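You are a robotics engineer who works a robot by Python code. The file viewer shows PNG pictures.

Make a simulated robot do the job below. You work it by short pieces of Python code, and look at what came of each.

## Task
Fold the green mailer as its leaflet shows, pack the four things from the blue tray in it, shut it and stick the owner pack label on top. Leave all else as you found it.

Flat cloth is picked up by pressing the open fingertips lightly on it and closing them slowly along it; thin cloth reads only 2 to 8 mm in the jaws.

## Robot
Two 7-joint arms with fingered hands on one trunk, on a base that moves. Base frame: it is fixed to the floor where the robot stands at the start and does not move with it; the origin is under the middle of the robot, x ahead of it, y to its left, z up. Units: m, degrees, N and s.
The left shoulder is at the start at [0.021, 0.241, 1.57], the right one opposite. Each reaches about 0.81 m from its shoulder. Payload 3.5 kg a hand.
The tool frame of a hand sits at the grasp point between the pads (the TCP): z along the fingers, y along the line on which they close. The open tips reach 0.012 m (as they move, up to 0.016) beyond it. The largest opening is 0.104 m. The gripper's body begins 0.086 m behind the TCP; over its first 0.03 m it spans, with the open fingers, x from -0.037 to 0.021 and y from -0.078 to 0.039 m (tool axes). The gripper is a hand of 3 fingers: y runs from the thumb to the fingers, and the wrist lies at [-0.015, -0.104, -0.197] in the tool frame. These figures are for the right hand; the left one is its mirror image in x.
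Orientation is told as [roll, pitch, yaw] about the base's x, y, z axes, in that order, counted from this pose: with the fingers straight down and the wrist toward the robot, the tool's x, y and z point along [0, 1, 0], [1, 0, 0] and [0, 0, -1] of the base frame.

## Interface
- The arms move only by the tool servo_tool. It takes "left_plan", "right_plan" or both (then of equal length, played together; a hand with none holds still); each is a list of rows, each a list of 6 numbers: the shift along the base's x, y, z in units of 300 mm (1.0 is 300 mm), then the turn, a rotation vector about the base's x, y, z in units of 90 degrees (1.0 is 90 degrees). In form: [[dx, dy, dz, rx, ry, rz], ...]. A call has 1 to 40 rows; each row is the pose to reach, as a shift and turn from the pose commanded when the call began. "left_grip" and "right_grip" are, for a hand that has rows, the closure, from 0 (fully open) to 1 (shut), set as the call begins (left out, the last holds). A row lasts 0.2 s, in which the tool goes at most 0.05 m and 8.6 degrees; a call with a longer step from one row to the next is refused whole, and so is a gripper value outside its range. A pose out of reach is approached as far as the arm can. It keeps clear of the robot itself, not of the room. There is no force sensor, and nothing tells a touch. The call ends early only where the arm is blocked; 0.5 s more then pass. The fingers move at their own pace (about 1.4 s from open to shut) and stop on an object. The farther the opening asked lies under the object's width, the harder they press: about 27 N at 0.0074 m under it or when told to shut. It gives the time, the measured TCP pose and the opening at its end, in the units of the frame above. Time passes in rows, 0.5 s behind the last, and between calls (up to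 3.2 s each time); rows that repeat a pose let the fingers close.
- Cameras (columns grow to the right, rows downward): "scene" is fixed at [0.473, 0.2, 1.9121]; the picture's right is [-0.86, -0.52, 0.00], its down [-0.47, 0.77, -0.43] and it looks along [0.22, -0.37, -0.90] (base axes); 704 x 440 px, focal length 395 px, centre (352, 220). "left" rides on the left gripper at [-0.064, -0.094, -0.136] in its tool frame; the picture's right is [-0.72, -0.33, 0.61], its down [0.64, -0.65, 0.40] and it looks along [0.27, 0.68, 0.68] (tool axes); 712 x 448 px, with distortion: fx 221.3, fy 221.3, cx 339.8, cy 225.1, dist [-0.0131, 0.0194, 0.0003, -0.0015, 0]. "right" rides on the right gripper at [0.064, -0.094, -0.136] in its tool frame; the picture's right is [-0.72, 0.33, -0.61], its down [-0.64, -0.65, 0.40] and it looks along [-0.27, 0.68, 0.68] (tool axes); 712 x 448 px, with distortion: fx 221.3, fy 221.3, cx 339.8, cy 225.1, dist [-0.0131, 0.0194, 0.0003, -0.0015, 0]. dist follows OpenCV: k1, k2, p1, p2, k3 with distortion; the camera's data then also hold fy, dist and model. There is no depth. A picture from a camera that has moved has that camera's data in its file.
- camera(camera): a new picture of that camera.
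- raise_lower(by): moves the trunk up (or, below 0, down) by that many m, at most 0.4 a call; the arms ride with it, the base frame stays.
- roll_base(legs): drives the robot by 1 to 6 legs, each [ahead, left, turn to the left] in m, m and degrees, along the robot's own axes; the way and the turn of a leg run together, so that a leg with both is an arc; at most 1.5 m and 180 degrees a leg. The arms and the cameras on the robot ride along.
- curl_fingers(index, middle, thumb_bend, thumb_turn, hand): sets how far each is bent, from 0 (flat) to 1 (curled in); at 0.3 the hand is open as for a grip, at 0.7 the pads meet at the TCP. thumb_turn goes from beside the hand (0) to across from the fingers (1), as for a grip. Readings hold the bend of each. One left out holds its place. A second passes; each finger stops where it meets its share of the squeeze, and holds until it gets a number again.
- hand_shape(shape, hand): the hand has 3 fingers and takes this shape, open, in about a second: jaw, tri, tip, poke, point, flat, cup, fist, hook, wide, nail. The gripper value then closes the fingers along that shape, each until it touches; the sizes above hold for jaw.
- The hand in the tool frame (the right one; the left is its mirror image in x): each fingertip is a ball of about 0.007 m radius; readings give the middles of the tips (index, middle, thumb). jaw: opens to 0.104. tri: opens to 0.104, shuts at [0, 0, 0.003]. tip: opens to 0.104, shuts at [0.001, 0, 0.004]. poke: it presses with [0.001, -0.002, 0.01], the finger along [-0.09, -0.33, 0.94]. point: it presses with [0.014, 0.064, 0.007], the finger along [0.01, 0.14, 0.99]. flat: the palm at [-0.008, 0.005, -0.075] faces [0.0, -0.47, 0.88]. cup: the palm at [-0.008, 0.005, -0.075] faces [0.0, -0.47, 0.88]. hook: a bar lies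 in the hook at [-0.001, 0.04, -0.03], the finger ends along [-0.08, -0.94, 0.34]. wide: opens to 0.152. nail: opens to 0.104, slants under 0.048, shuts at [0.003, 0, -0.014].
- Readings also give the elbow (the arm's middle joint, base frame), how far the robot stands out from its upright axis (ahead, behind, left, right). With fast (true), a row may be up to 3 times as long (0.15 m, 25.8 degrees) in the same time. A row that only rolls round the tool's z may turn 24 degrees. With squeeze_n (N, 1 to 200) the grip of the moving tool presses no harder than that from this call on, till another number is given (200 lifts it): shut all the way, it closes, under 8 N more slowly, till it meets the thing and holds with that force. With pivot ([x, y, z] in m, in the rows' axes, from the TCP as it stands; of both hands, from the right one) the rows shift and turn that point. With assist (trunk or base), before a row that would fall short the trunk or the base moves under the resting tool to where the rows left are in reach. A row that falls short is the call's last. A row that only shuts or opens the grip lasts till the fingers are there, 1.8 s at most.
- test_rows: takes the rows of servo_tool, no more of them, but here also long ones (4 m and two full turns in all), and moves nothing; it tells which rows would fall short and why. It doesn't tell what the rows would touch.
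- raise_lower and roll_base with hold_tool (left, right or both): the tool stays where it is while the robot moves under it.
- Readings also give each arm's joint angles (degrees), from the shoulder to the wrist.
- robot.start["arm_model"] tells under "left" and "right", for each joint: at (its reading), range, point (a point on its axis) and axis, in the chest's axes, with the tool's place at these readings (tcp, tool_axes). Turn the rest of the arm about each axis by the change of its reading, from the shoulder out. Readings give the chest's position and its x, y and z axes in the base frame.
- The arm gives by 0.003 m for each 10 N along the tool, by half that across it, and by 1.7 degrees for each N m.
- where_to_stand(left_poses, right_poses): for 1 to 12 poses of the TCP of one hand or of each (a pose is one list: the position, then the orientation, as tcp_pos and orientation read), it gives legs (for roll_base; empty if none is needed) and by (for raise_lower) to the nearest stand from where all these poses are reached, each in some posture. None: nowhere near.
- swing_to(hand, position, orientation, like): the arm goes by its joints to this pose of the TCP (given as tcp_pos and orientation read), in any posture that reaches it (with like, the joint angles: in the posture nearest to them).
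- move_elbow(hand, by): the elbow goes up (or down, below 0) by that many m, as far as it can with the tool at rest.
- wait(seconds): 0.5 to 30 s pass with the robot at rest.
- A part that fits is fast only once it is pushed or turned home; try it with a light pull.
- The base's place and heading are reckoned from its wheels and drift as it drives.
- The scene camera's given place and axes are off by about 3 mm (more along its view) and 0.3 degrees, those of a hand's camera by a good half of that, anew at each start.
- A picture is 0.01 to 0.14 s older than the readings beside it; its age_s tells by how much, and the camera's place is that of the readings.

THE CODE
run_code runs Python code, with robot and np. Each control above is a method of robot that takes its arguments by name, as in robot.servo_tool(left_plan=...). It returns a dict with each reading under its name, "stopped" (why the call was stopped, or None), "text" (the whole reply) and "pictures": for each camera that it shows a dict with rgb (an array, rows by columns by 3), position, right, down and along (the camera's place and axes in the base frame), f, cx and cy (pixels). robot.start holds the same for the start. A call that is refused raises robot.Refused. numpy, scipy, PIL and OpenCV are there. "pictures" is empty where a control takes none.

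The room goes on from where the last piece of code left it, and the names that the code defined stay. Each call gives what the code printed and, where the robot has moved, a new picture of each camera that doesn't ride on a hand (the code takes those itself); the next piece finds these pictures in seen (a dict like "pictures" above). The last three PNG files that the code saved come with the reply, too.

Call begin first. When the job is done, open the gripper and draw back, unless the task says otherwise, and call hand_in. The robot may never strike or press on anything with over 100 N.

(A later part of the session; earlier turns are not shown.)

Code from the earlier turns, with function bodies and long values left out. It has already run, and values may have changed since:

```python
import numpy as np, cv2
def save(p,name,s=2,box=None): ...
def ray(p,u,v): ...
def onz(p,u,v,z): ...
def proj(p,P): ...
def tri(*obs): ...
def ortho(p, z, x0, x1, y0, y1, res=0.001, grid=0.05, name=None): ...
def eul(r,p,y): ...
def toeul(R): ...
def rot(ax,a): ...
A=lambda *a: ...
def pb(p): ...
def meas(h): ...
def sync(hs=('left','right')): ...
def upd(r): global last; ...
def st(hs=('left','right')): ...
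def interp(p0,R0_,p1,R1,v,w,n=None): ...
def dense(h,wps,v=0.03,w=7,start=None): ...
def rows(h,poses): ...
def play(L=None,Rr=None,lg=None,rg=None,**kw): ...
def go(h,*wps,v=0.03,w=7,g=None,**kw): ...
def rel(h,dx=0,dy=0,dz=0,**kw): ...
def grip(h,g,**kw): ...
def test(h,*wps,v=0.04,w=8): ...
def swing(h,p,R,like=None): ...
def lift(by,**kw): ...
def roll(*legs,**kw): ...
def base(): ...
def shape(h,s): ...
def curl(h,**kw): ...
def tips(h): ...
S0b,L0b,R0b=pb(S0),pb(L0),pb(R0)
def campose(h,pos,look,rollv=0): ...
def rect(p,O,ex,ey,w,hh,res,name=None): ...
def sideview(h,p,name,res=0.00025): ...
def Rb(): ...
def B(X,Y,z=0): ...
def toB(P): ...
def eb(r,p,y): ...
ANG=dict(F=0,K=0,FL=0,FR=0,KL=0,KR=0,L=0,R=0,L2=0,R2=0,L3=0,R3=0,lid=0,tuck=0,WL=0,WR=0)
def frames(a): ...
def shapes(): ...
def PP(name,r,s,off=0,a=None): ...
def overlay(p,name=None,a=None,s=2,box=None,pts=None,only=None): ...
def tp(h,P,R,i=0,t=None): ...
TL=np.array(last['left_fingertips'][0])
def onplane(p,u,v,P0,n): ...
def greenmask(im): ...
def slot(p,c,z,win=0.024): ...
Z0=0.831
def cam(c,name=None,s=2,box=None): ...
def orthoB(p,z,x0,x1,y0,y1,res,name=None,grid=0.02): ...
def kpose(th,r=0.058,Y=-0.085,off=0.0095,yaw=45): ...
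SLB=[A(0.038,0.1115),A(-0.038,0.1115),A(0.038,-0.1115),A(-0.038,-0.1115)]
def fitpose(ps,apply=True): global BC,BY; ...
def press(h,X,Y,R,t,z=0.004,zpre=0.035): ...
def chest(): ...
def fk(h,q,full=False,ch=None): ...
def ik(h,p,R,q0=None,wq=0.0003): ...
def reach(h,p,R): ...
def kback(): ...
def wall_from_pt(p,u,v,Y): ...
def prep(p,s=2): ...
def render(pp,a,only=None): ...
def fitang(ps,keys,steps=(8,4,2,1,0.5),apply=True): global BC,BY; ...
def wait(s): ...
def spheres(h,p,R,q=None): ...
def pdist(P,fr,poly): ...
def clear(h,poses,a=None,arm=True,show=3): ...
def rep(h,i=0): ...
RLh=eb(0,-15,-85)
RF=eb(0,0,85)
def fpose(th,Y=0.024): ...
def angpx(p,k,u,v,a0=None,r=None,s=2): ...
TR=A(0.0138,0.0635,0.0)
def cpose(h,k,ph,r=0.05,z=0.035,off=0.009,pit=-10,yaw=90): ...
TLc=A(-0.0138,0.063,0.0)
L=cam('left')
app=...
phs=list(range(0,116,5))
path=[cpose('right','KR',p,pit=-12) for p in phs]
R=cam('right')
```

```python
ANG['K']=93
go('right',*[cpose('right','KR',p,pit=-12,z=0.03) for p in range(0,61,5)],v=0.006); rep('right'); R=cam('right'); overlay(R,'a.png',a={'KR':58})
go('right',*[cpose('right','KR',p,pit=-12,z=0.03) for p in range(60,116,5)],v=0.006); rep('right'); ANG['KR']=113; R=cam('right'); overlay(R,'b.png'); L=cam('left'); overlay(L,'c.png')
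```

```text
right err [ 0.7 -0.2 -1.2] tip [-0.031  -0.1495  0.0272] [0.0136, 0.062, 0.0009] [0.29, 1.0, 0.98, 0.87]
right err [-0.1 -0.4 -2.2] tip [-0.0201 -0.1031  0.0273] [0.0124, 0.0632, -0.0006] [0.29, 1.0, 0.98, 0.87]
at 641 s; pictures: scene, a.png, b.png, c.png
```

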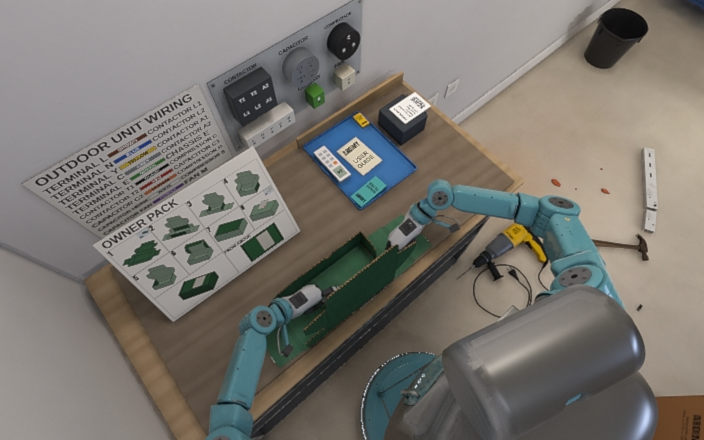

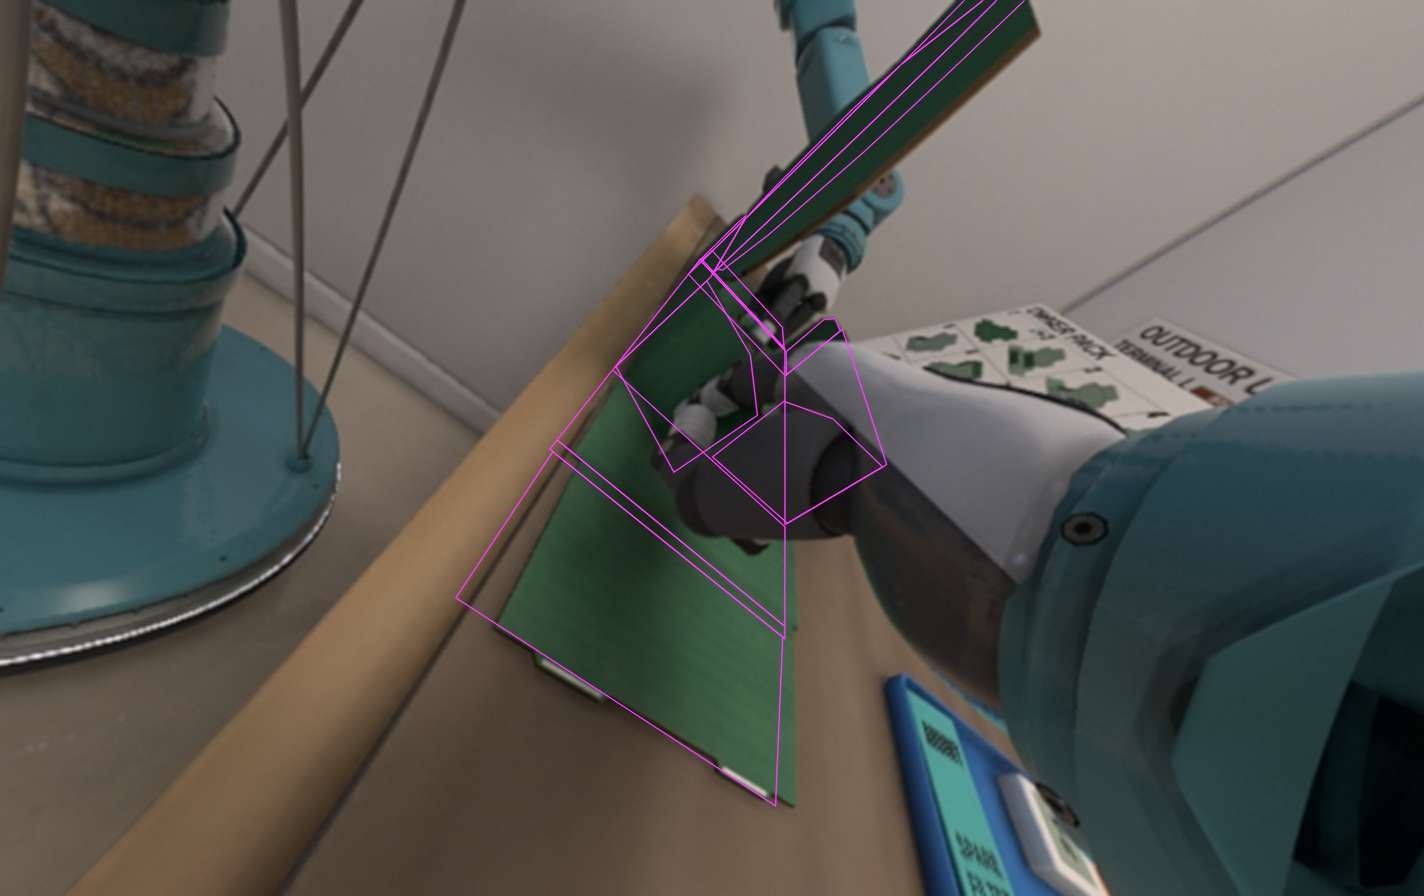

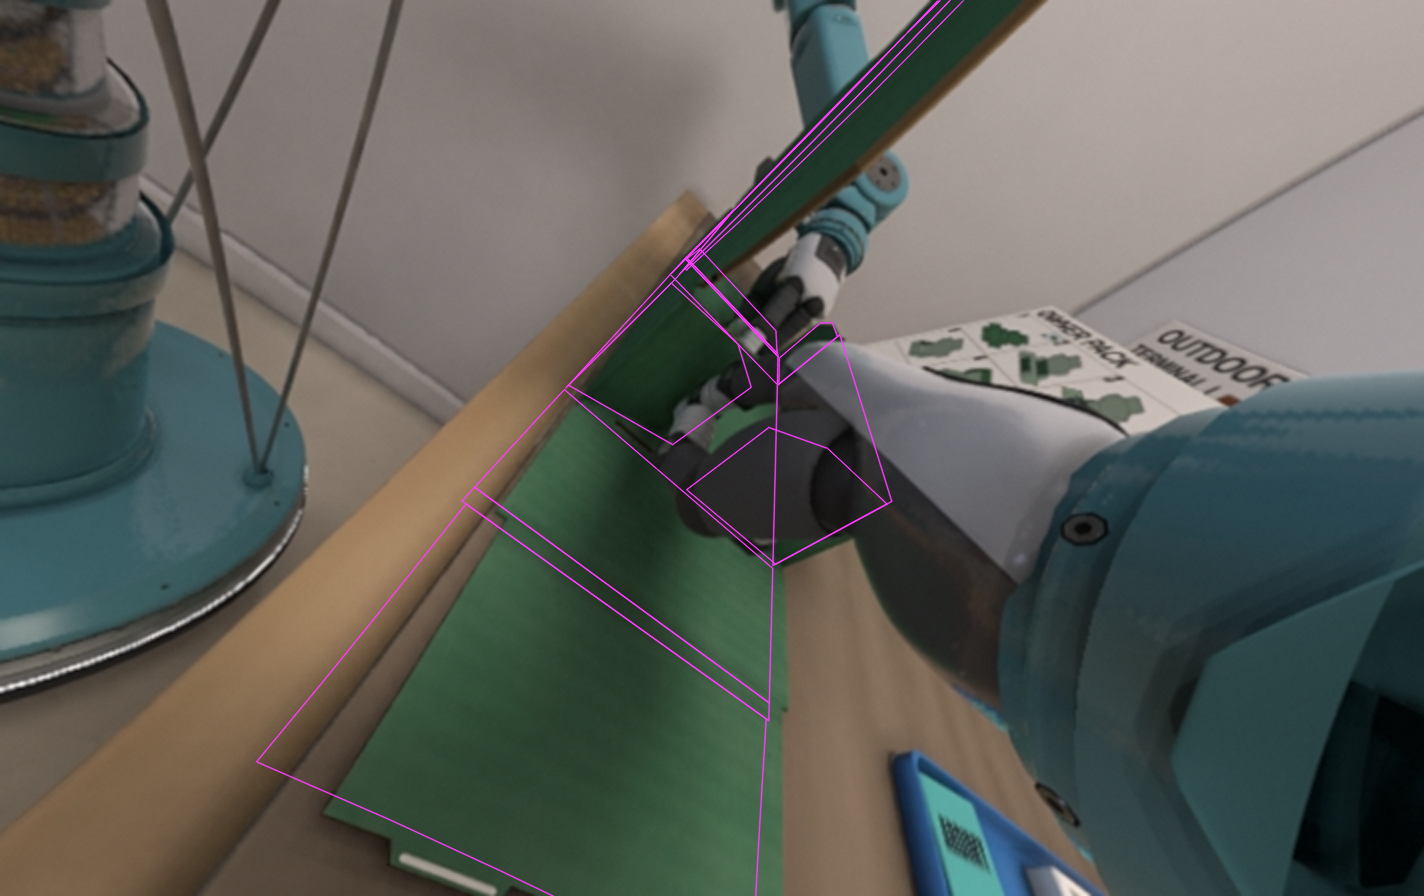

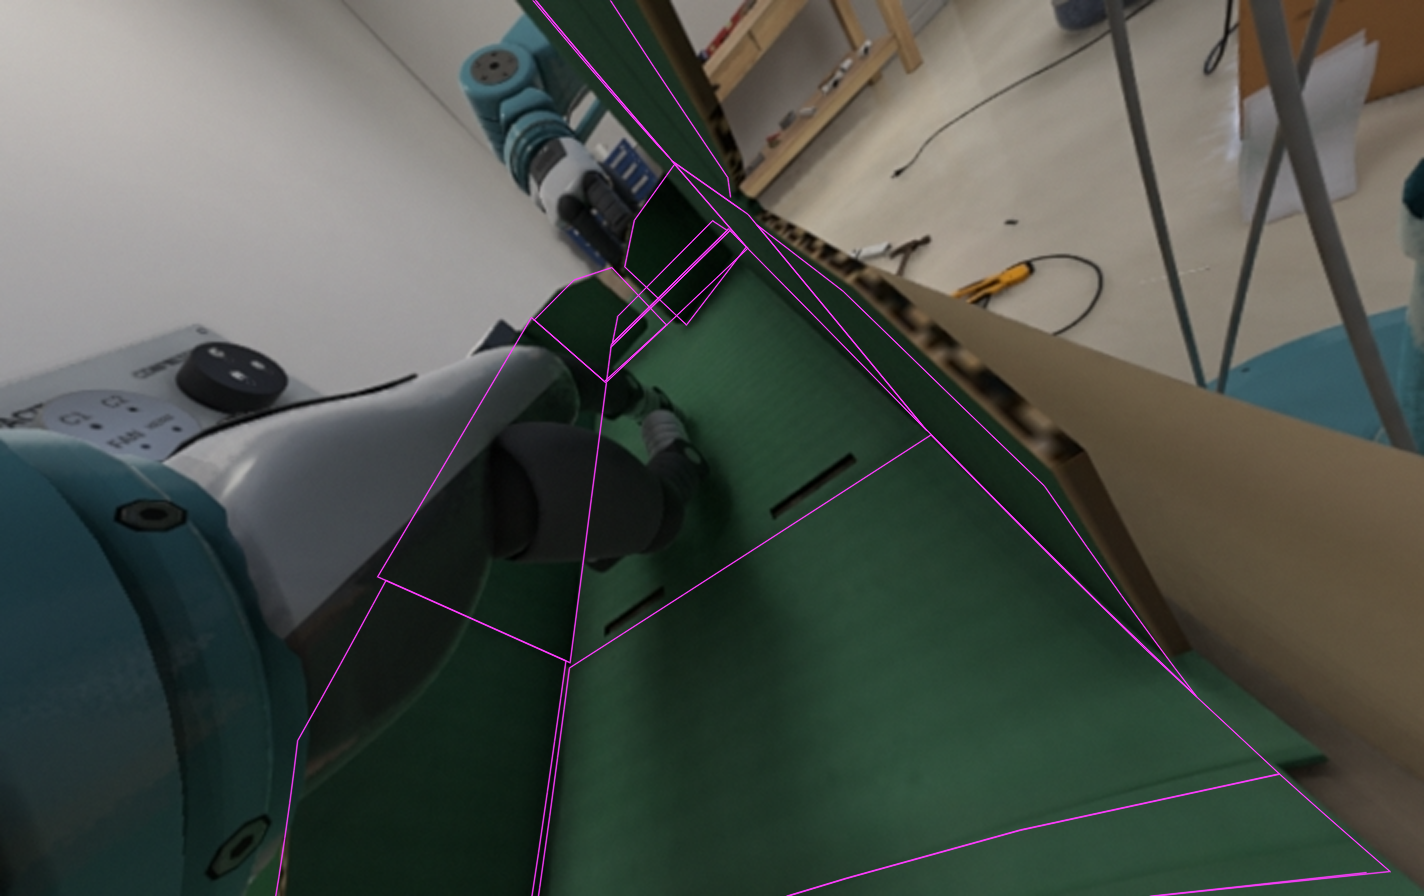

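```python
S=cam('scene'); fitang([R,L,S],['x','y','yaw','K'],steps=(2,1,0.5))
print(toB(tips('right')[0]), toB(PP('KR',0.05,0.03,-0.009,{'KR':114})))
go('right',cpose('right','KR',115,pit=-12,z=0.03))
wait(70)
go('right',*[cpose('right','KR',p,pit=-12,z=0.03,off=0.011) for p in range(110,69,-8)],tp('right',B(0.0,-0.19,0.05),eb(0,-10,90),t=TR),v=0.008)
view=(B(0.075,-0.15,0.15),eb(0,25,90))
clear('right',dense('right',[tp('right',B(0.04,-0.19,0.13),eb(0,0,90),t=TR),view]))
go('right',tp('right',B(0.04,-0.19,0.13),eb(0,0,90),t=TR),view); ANG['KR']=90
R=cam('right'); L=cam('left'); fitpose([L,R]); overlay(R,'b.png'); save(R,'a.png',2)
```

```text
{'K': 91.5} [0.6314 0.139  0.    ] -2.54
[-0.02887551 -0.10111584  0.02733456] [-0.0218937  -0.10308508  0.0301982 ]
right reach 0.477 [(('knuck', 'WR'), 0.098, 0), (('cam', 'tuck'), 0.101, 7), (('palm2', 'WR'), 0.116, 0)] [ 78.  26. -63.  82.  78. -96. -38.]
  slot [0.038  0.1115] off [-2.8  1.4]
  slot [-0.038   0.1115] off [-1.5  1.5]
  slot [-0.038  -0.1115] off [18.6  9.9]
pose [0.639  0.1443] 2.0
at 717 s; pictures: scene, b.png, a.png
```

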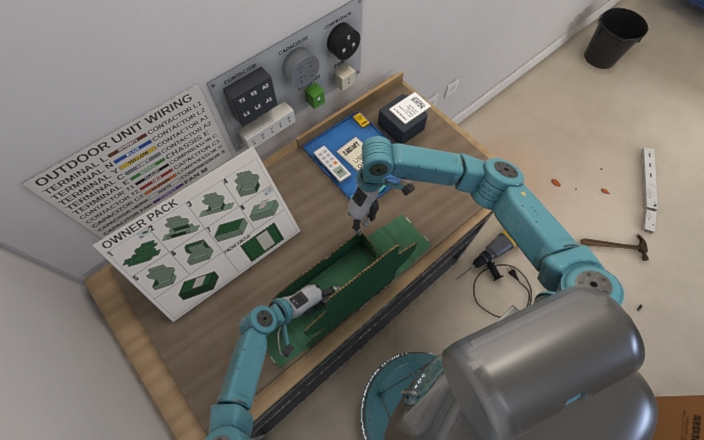

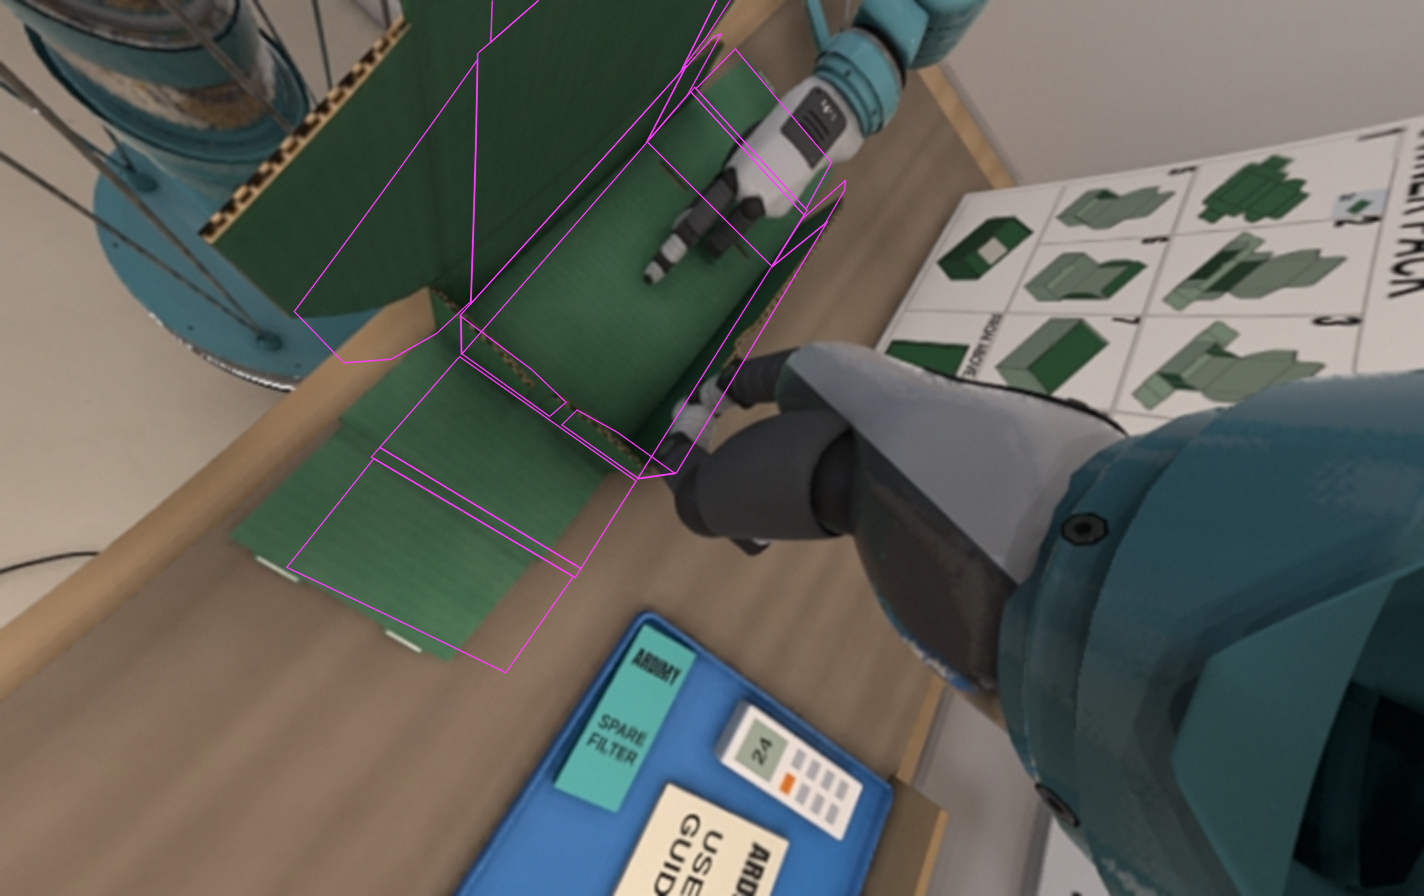

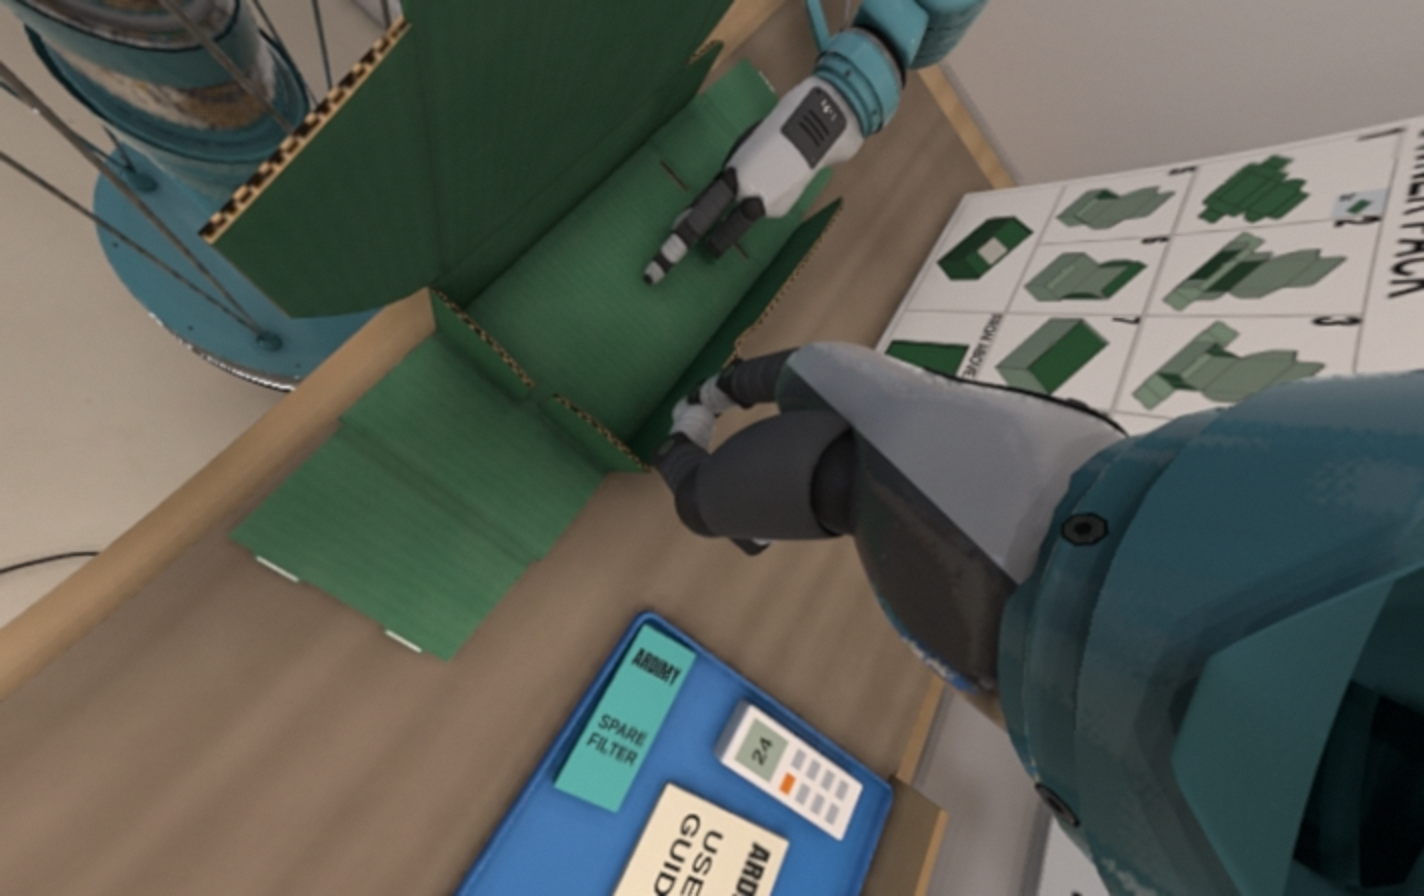

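```python
BC=A(0.6305,0.1395,0); BY=-2.3
S=cam('scene'); fitang([R,L,S],['x','y','yaw','K'],steps=(2,1,0.5))
print(toB(onz(R,533/2,385/2,Z0+0.058)),toB(onz(R,556/2,397/2,Z0+0.058)),toB(onz(R,432/2,289/2,Z0+0.072)),toB(onz(R,640/2,465/2,Z0+0.072)))
overlay(R,'b.png',s=4,box=(100,100,400,340));
```

```text
{'K': 91.5} [0.6325 0.1395 0.    ] -2.3
[-0.00753586 -0.11516179  0.058     ] [ 0.00604694 -0.1119365   0.058     ] [-0.07190161 -0.11403962  0.072     ] [ 0.06611178 -0.11462124  0.072     ]
at 717 s; pictures: b.png
```

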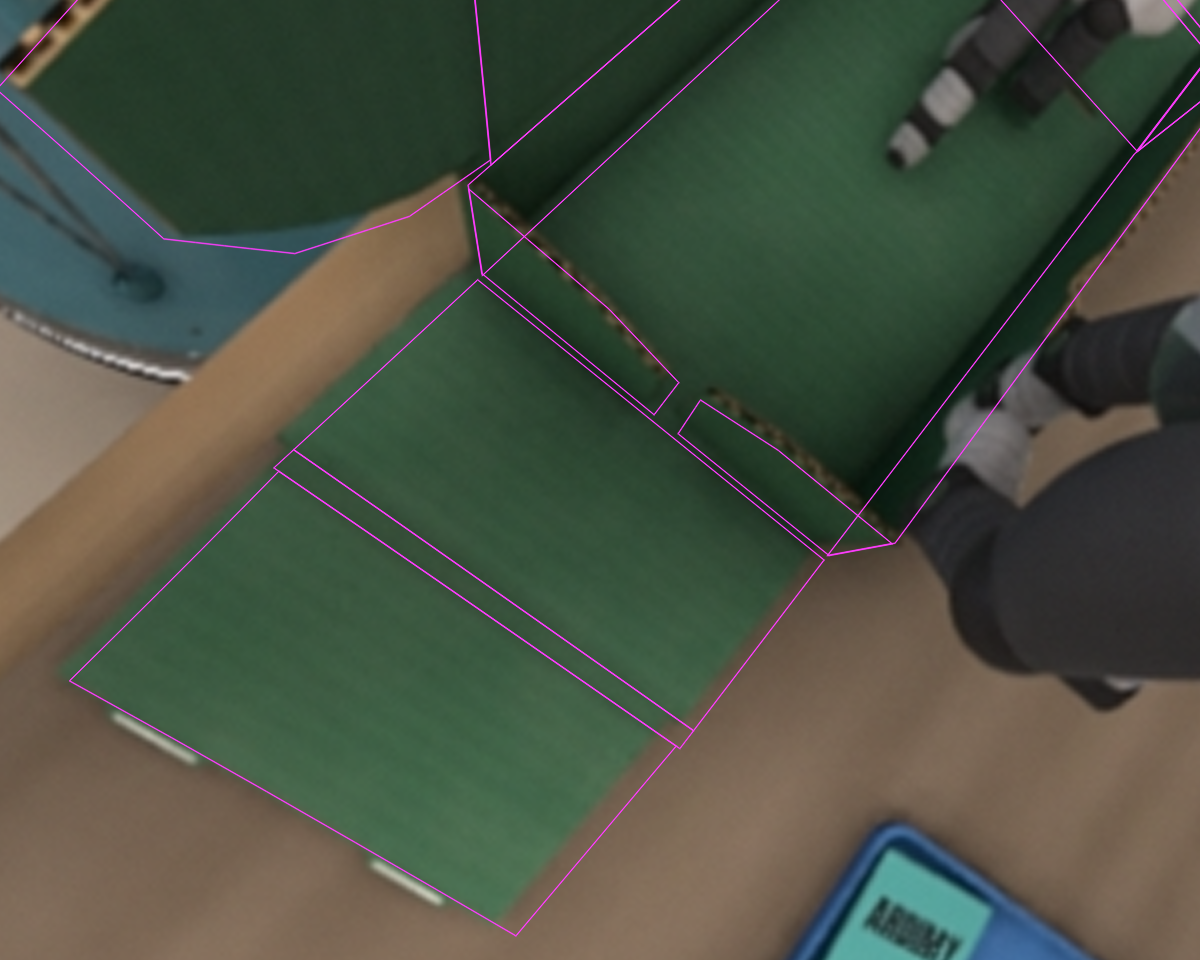

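```python
def fitpts(obs,apply=True):
    global BC,BY
    a=np.array([o[3][:2] for o in obs]); b=np.array([onz(o[0],o[1]/2-0.25,o[2]/2-0.25,Z0+o[3][2])[:2] if o[0] is not None else o[1] for o in obs])
    am,bm=a.mean(0),b.mean(0); da,db=a-am,b-bm
    th=np.degrees(np.arctan2((da[:,0]*db[:,1]-da[:,1]*db[:,0]).sum(),(da*db).sum())); M=rot('z',th)[:2,:2]
    c=bm-M@am; print('pose',c.round(4),round(th,2),'res',((b-a@M.T-c)*1000).round(1).tolist())
    if apply: BC=A(*c,0); BY=th
def slotobs(p,idx):
    out=[]
    for i in idx:
        with np.errstate(all='ignore'): q=slot(p,B(*SLB[i],0.003),Z0+0.003,0.03)
        if q is not None: out.append((None,q[:2],0,(*SLB[i],0.003)))
    return out
fitpts([(R,277,569,(-0.038,-0.2685,0.003)),(R,404,641,(0.038,-0.2685,0.003))]+slotobs(L,[0,1]))
ANG.update(K=91.5,KR=90,FR=92)
overlay(R,'b.png',s=4,box=(100,100,400,340))
RRh=eb(0,8,90)
hold=[tp('right',B(0.012,-0.10,0.13),RRh,t=TR),tp('right',B(0.012,-0.045,0.12),RRh,t=TR),tp('right',B(0.012,-0.04,0.003),RRh,t=TR)]
clear('right',dense('right',hold),show=5)
for n,c in (('thumbIP',A(0.02,0.015,-0.033)),('thumbMCP',A(0.012,-0.02,-0.065)),('thumbbase',A(0.003,-0.045,-0.1)),('midPIP',A(-0.009,0.028,-0.028))): print(n,toB(hold[-1][0]+hold[-1][1]@c).round(3))
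```

```text
pose [0.6289 0.1404] -2.64 res [[0.5, -0.4], [-0.5, 0.2], [-0.6, 0.1], [0.7, 0.1]]
right reach 0.455 [(('cam', 'WR'), 0.009, 8), (('palm2', 'FR'), 0.021, 8), (('knuck', 'F'), 0.026, 8), (('knuck', 'FR'), 0.027, 8), (('palm2', 'F'), 0.031, 8)] [ 57.  31. -62.  89.  75. -71. -41.]
thumbIP [ 0.006 -0.083  0.042]
thumbMCP [ 0.014 -0.114  0.079]
thumbbase [ 0.023 -0.134  0.117]
midPIP [ 0.035 -0.071  0.036]
at 717 s; pictures: b.png
```

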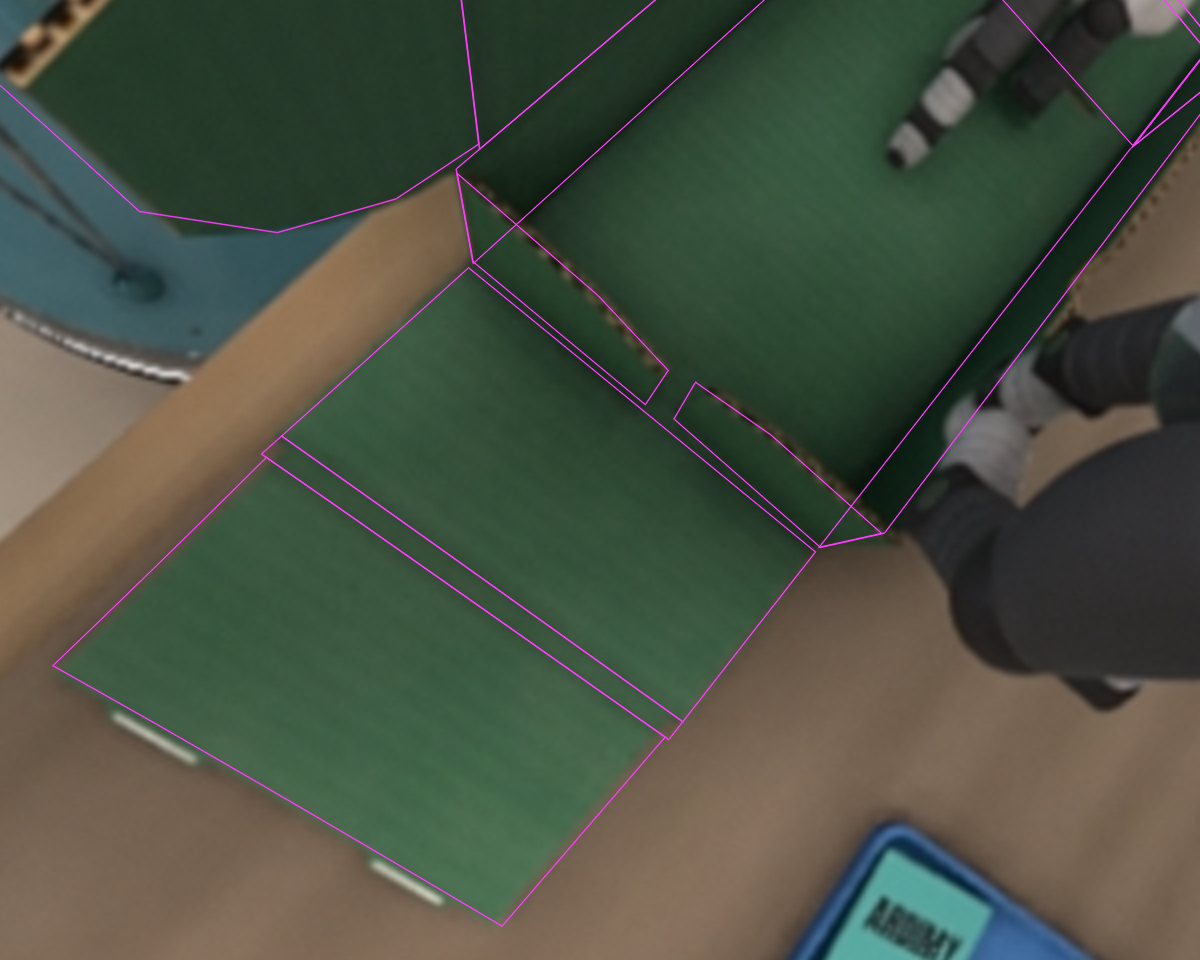

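```python
go('left',tp('left',B(0.0,0.03,0.025),RLh,t=TL),tp('left',B(0.01,0.17,0.06),eb(0,-10,-90),t=TLc),tp('left',B(0.03,0.19,0.12),eb(0,-10,-90),t=TLc),v=0.02)
RRh=eb(0,0,90)
hold=[tp('right',B(0.03,-0.08,0.13),RRh,t=TR),tp('right',B(0.025,0.0,0.12),RRh,t=TR),tp('right',B(0.022,0.0,0.035),RRh,t=TR)]
clear('right',dense('right',hold),show=4)
go('right',*hold,v=0.02); press('right',0.022,0.0,RRh,TR,0.003)
app=[tp('left',B(0.10,0.165,0.11),eb(0,-10,-90),t=TLc),cpose('left','FL',0,off=0.022)]
phs=list(range(0,116,5)); path=[cpose('left','FL',p) for p in phs]
clear('left',dense('left',app)); clear('left',path[::3],a=[{'FL':p} for p in phs[::3]]); print(test('left',*app,*path))
L=cam('left'); R=cam('right'); overlay(L,'a.png'); overlay(R,'b.png'); st()
```

```text
right reach 0.464 [(('cam', 'WR'), 0.017, 9), (('knuck', 'F'), 0.037, 9), (('fore', 'WR'), 0.043, 9), (('palm2', 'F'), 0.044, 9)] [ 57.  28. -59.  87.  79. -68. -43.]
right pos [0.6637 0.075  0.8391] rpy [-0.  -1.1 87.6] err mm [ 1.9 -0.3  5.1] deg 1.1 w 0.0 J [54.4, 26.9, -59.2, 83.2, 79.8, -65.4, -48.3] elb [ 0.46 -0.21  1.04]
[[ 0.0228 -0.0007  0.0099]
 [ 0.0482 -0.0715  0.0659]
 [ 0.0195 -0.0333  0.0355]]
left reach 0.566 [(('knuck', 'FL'), 0.059, 5), (('palm2', 'FL'), 0.081, 5), (('knuck', 'mat'), 0.094, 5)] [ 76.  31. -84.  39. 131. -74. -99.]
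left reach 0.555 [(('knuck', 'FL'), 0.053, 0), (('knuck', 'F'), 0.055, 7), (('palm2', 'FL'), 0.076, 0)] [ 73.  45. -87.  77. 126. -55. -81.]
every row is in reach
left fingertips at the last pose, as now bent (base frame): [[0.699, 0.031, 0.867], [0.748, 0.096, 0.912], [0.707, 0.065, 0.888]]
left pos [0.6839 0.3907 0.9397] rpy [  0.  -10.1 -92.6] err mm [-0.4  0.5 -0.4] deg 0.1 w 0.0958 J [80.9, 53.8, -84.3, 76.0, 130.1, -69.2, -82.9] elb [0.44 0.61 1.16]
right pos [0.6637 0.075  0.8391] rpy [-0.  -1.1 87.6] err mm [ 1.9 -0.3  5.1] deg 1.1 w 0.0 J [54.4, 26.9, -59.2, 83.2, 79.8, -65.4, -48.3] elb [ 0.46 -0.21  1.04]
at 725 s; pictures: scene, a.png, b.png
```

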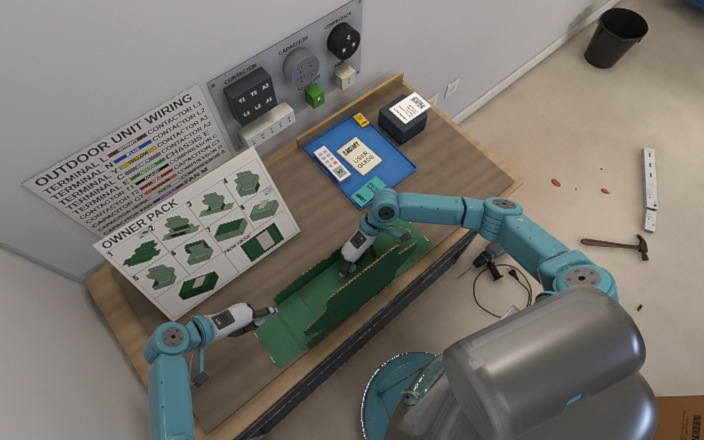

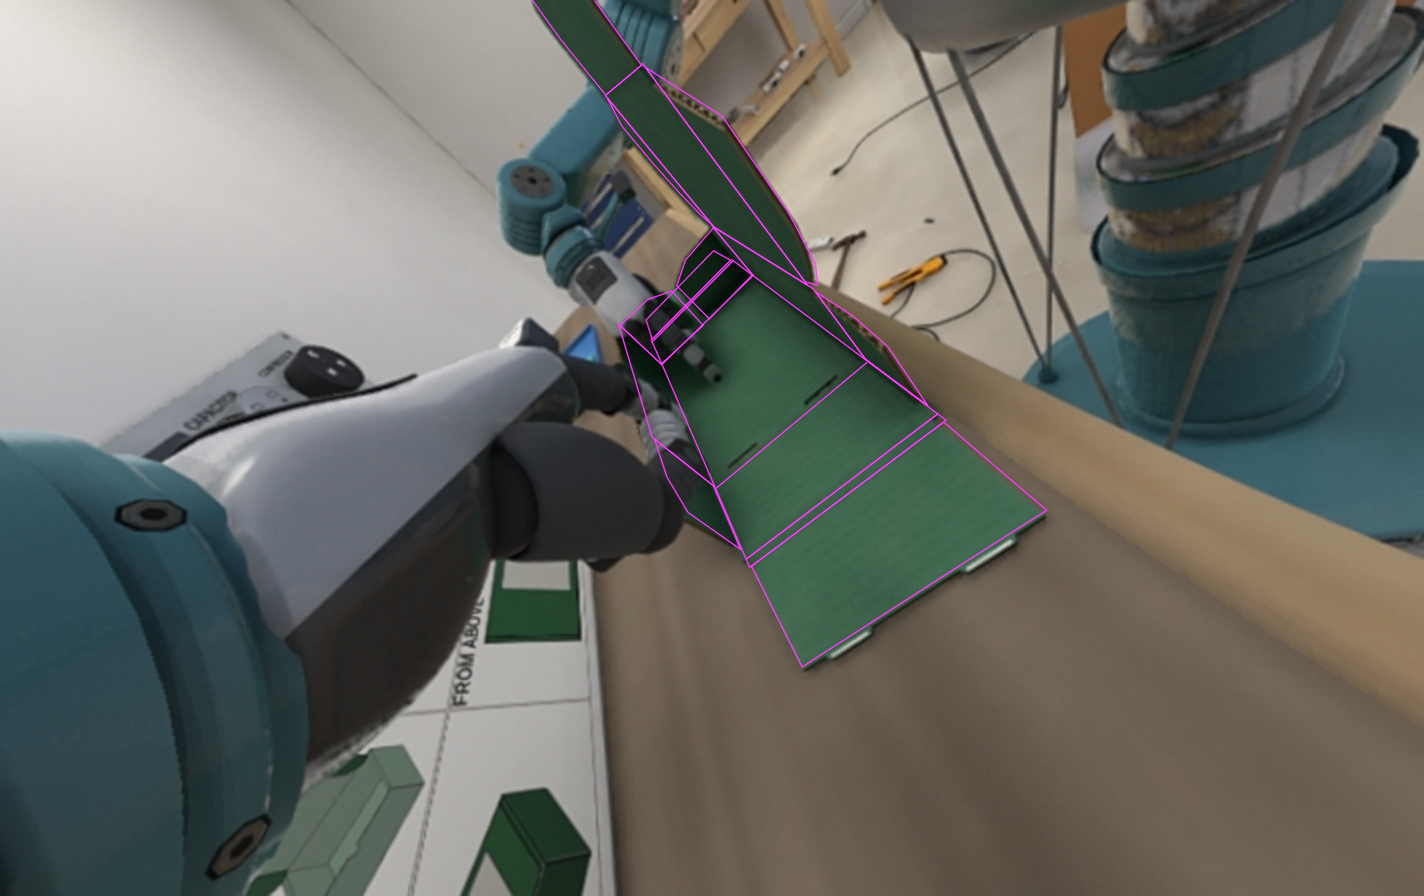

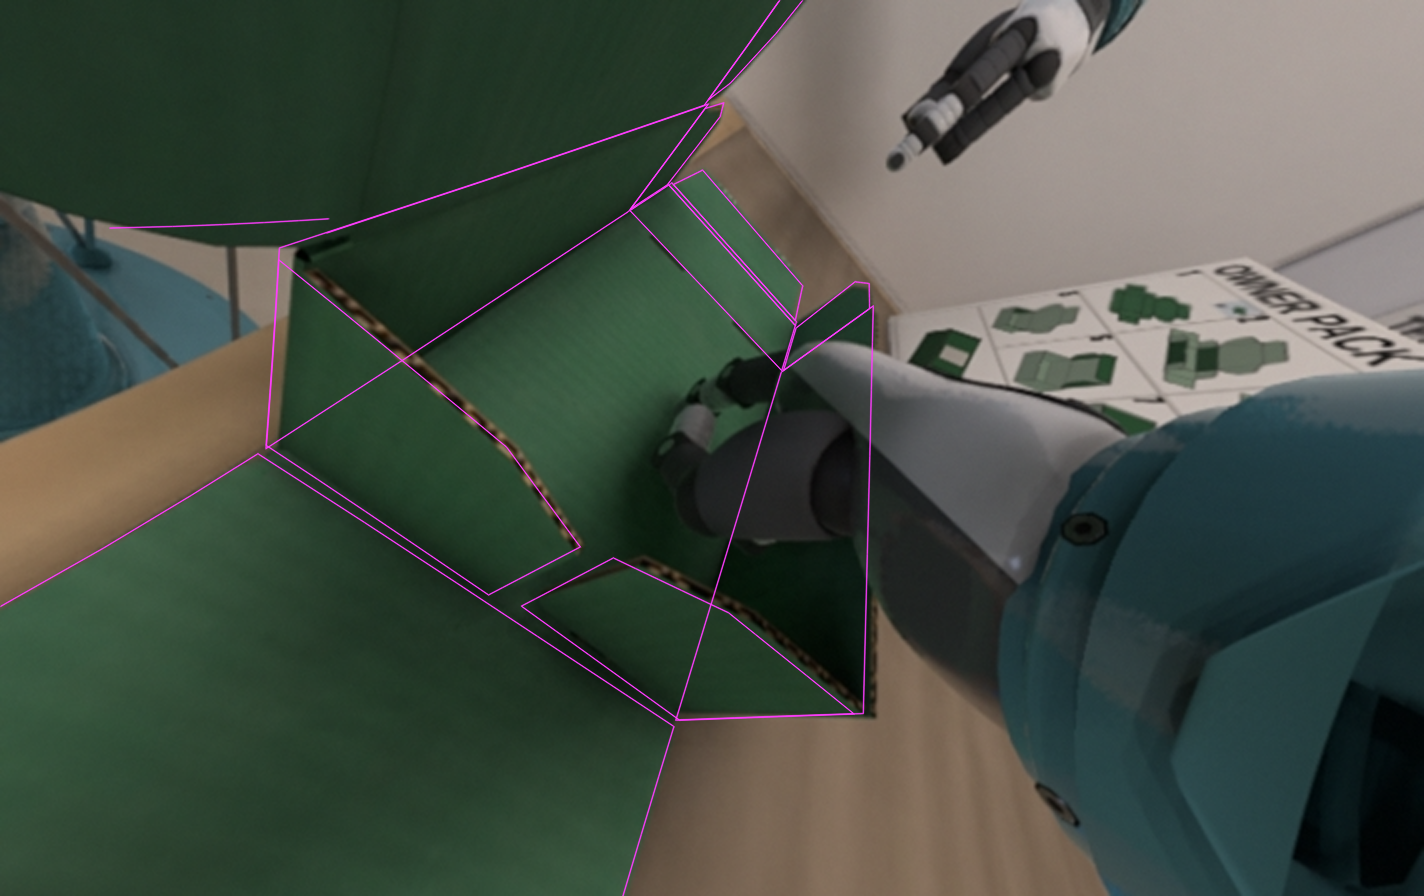

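```python
print('wall foot',onz(L0b,735/2,760/2,0).round(2),onz(L0b,748/2,880/2,0).round(2))
ANG['F']=89
app=[tp('left',B(0.098,0.165,0.11),eb(0,-10,-85),t=TLc),cpose('left','FL',0,off=0.02,yaw=85,z=0.03)]
go('left',*app,v=0.02); st('left')
go('left',*[cpose('left','FL',p,yaw=87,z=0.03) for p in range(0,116,5)],v=0.006); rep('left'); ANG['FL']=113
L=cam('left'); R=cam('right'); overlay(L,'a.png'); overlay(R,'b.png')
```

```text
wall foot [ 0.19  0.7  -0.  ] [-0.03  0.71  0.  ]
left pos [0.7393 0.3637 0.8518] rpy [ -0.1  -9.9 -87.8] err mm [-0.9 -0.   0.6] deg 0.2 w 0.0958 J [73.4, 36.3, -82.9, 49.2, 130.0, -66.8, -92.4] elb [0.49 0.54 1.12]
left err [ 0.2  0.5 -0.6] tip [0.0232 0.1027 0.0317] [-0.0143, 0.063, -0.0001] [0.29, 1.0, 0.99, 0.87]
at 732 s; pictures: scene, a.png, b.png
```

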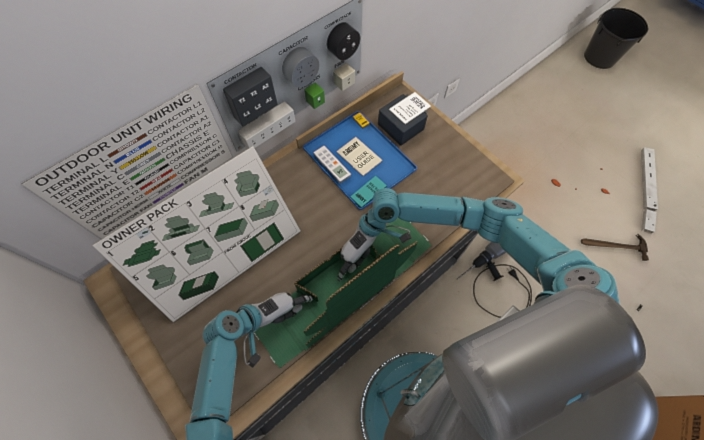

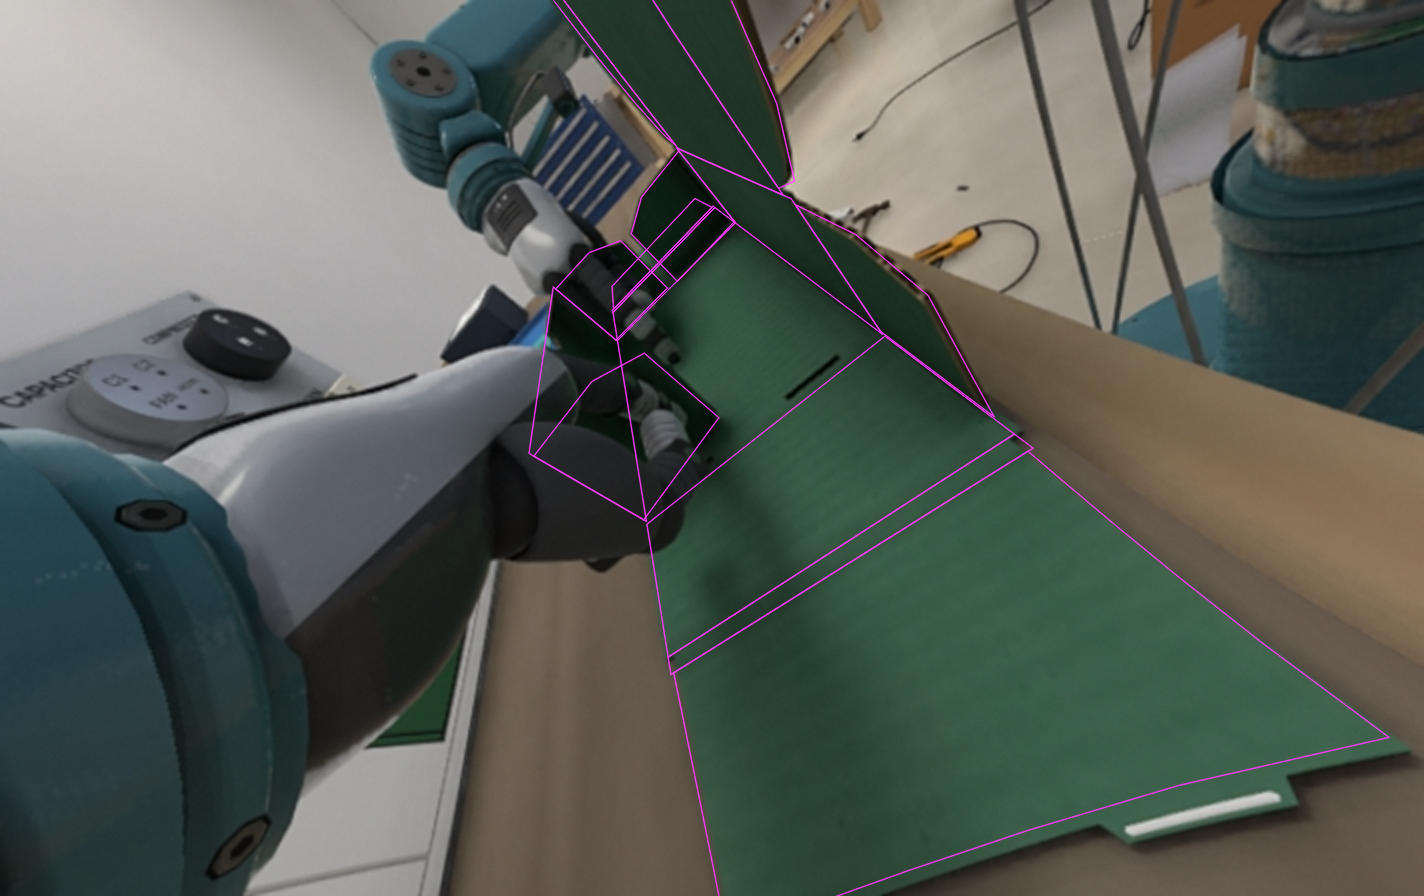

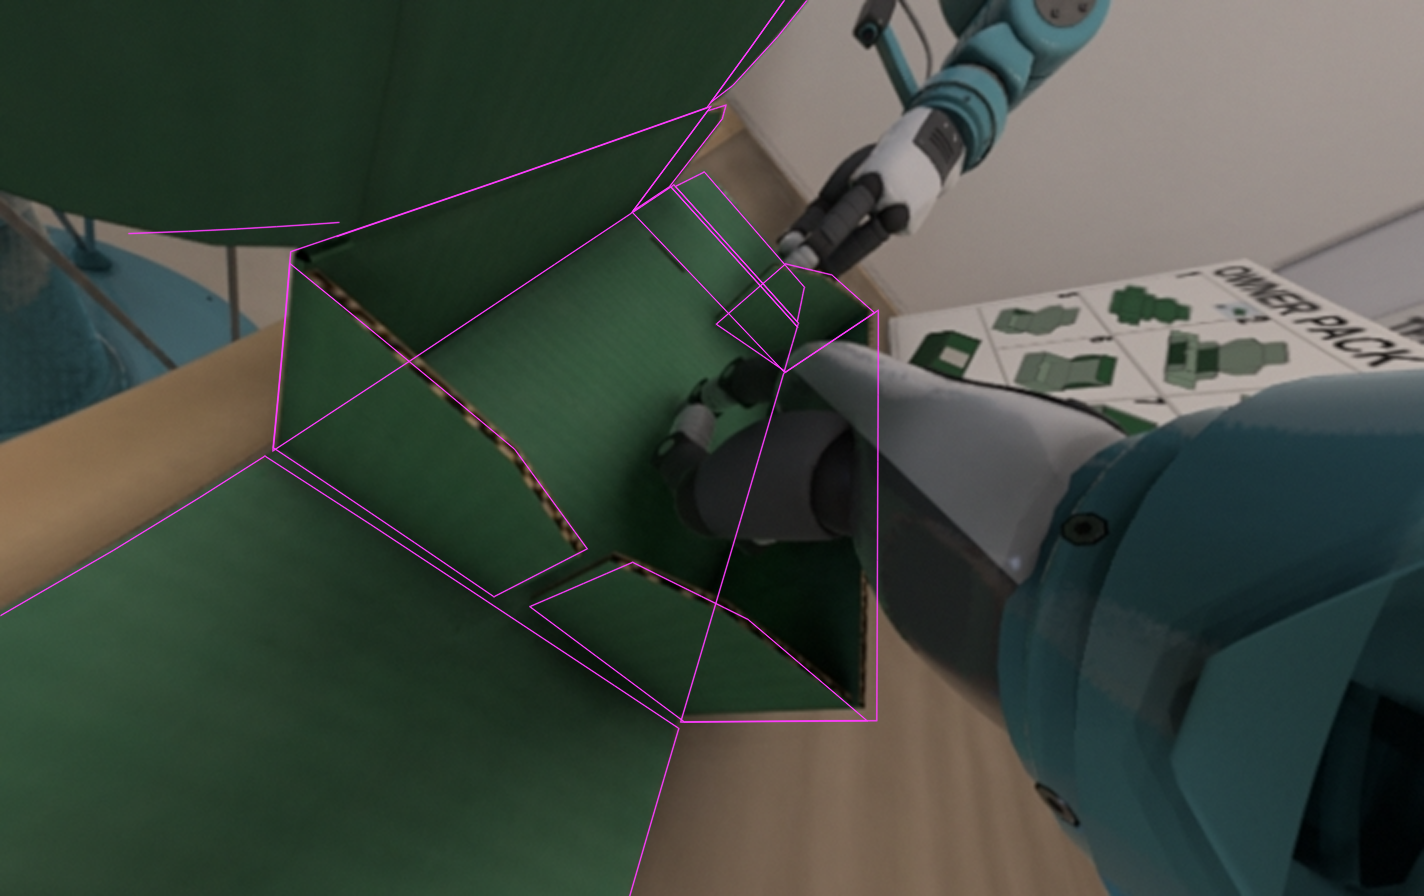

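```python
wait(68)
go('left',*[cpose('left','FL',p,yaw=87,z=0.03,off=0.011) for p in range(110,69,-8)],tp('left',B(0.0,0.18,0.045),eb(0,-10,-87),t=TLc),v=0.008); ANG['FL']=91
rel('right',dz=0.025,v=0.01)
roll([0.0,-0.09,0],hold_tool='both'); base(); st()
L=cam('left'); R=cam('right'); overlay(L,'a.png'); overlay(R,'b.png')
```

```text
robot (bench) [0.182 0.049] -0.1 chest [0.224 0.051 1.218] [[0.9437, -0.3092, -0.1178], [0.3113, 0.9503, -0.0003], [0.112, -0.0364, 0.993]] [-0.312, 0.442]
left pos [0.6511 0.3815 0.8654] rpy [ -0.   -9.9 -89.6] err mm [0. 0. 0.] deg 0.0 w 0.0 J [68.9, 60.3, -81.5, 70.0, 132.5, -69.1, -97.6] elb [0.4  0.54 1.14]
right pos [0.6612 0.0746 0.8572] rpy [-0.1  0.  87.4] err mm [0. 0. 0.] deg 0.0 w 0.0959 J [59.5, 14.7, -63.8, 78.9, 73.5, -65.2, -37.8] elb [ 0.49 -0.24  1.04]
at 807 s; pictures: scene, a.png, b.png
```

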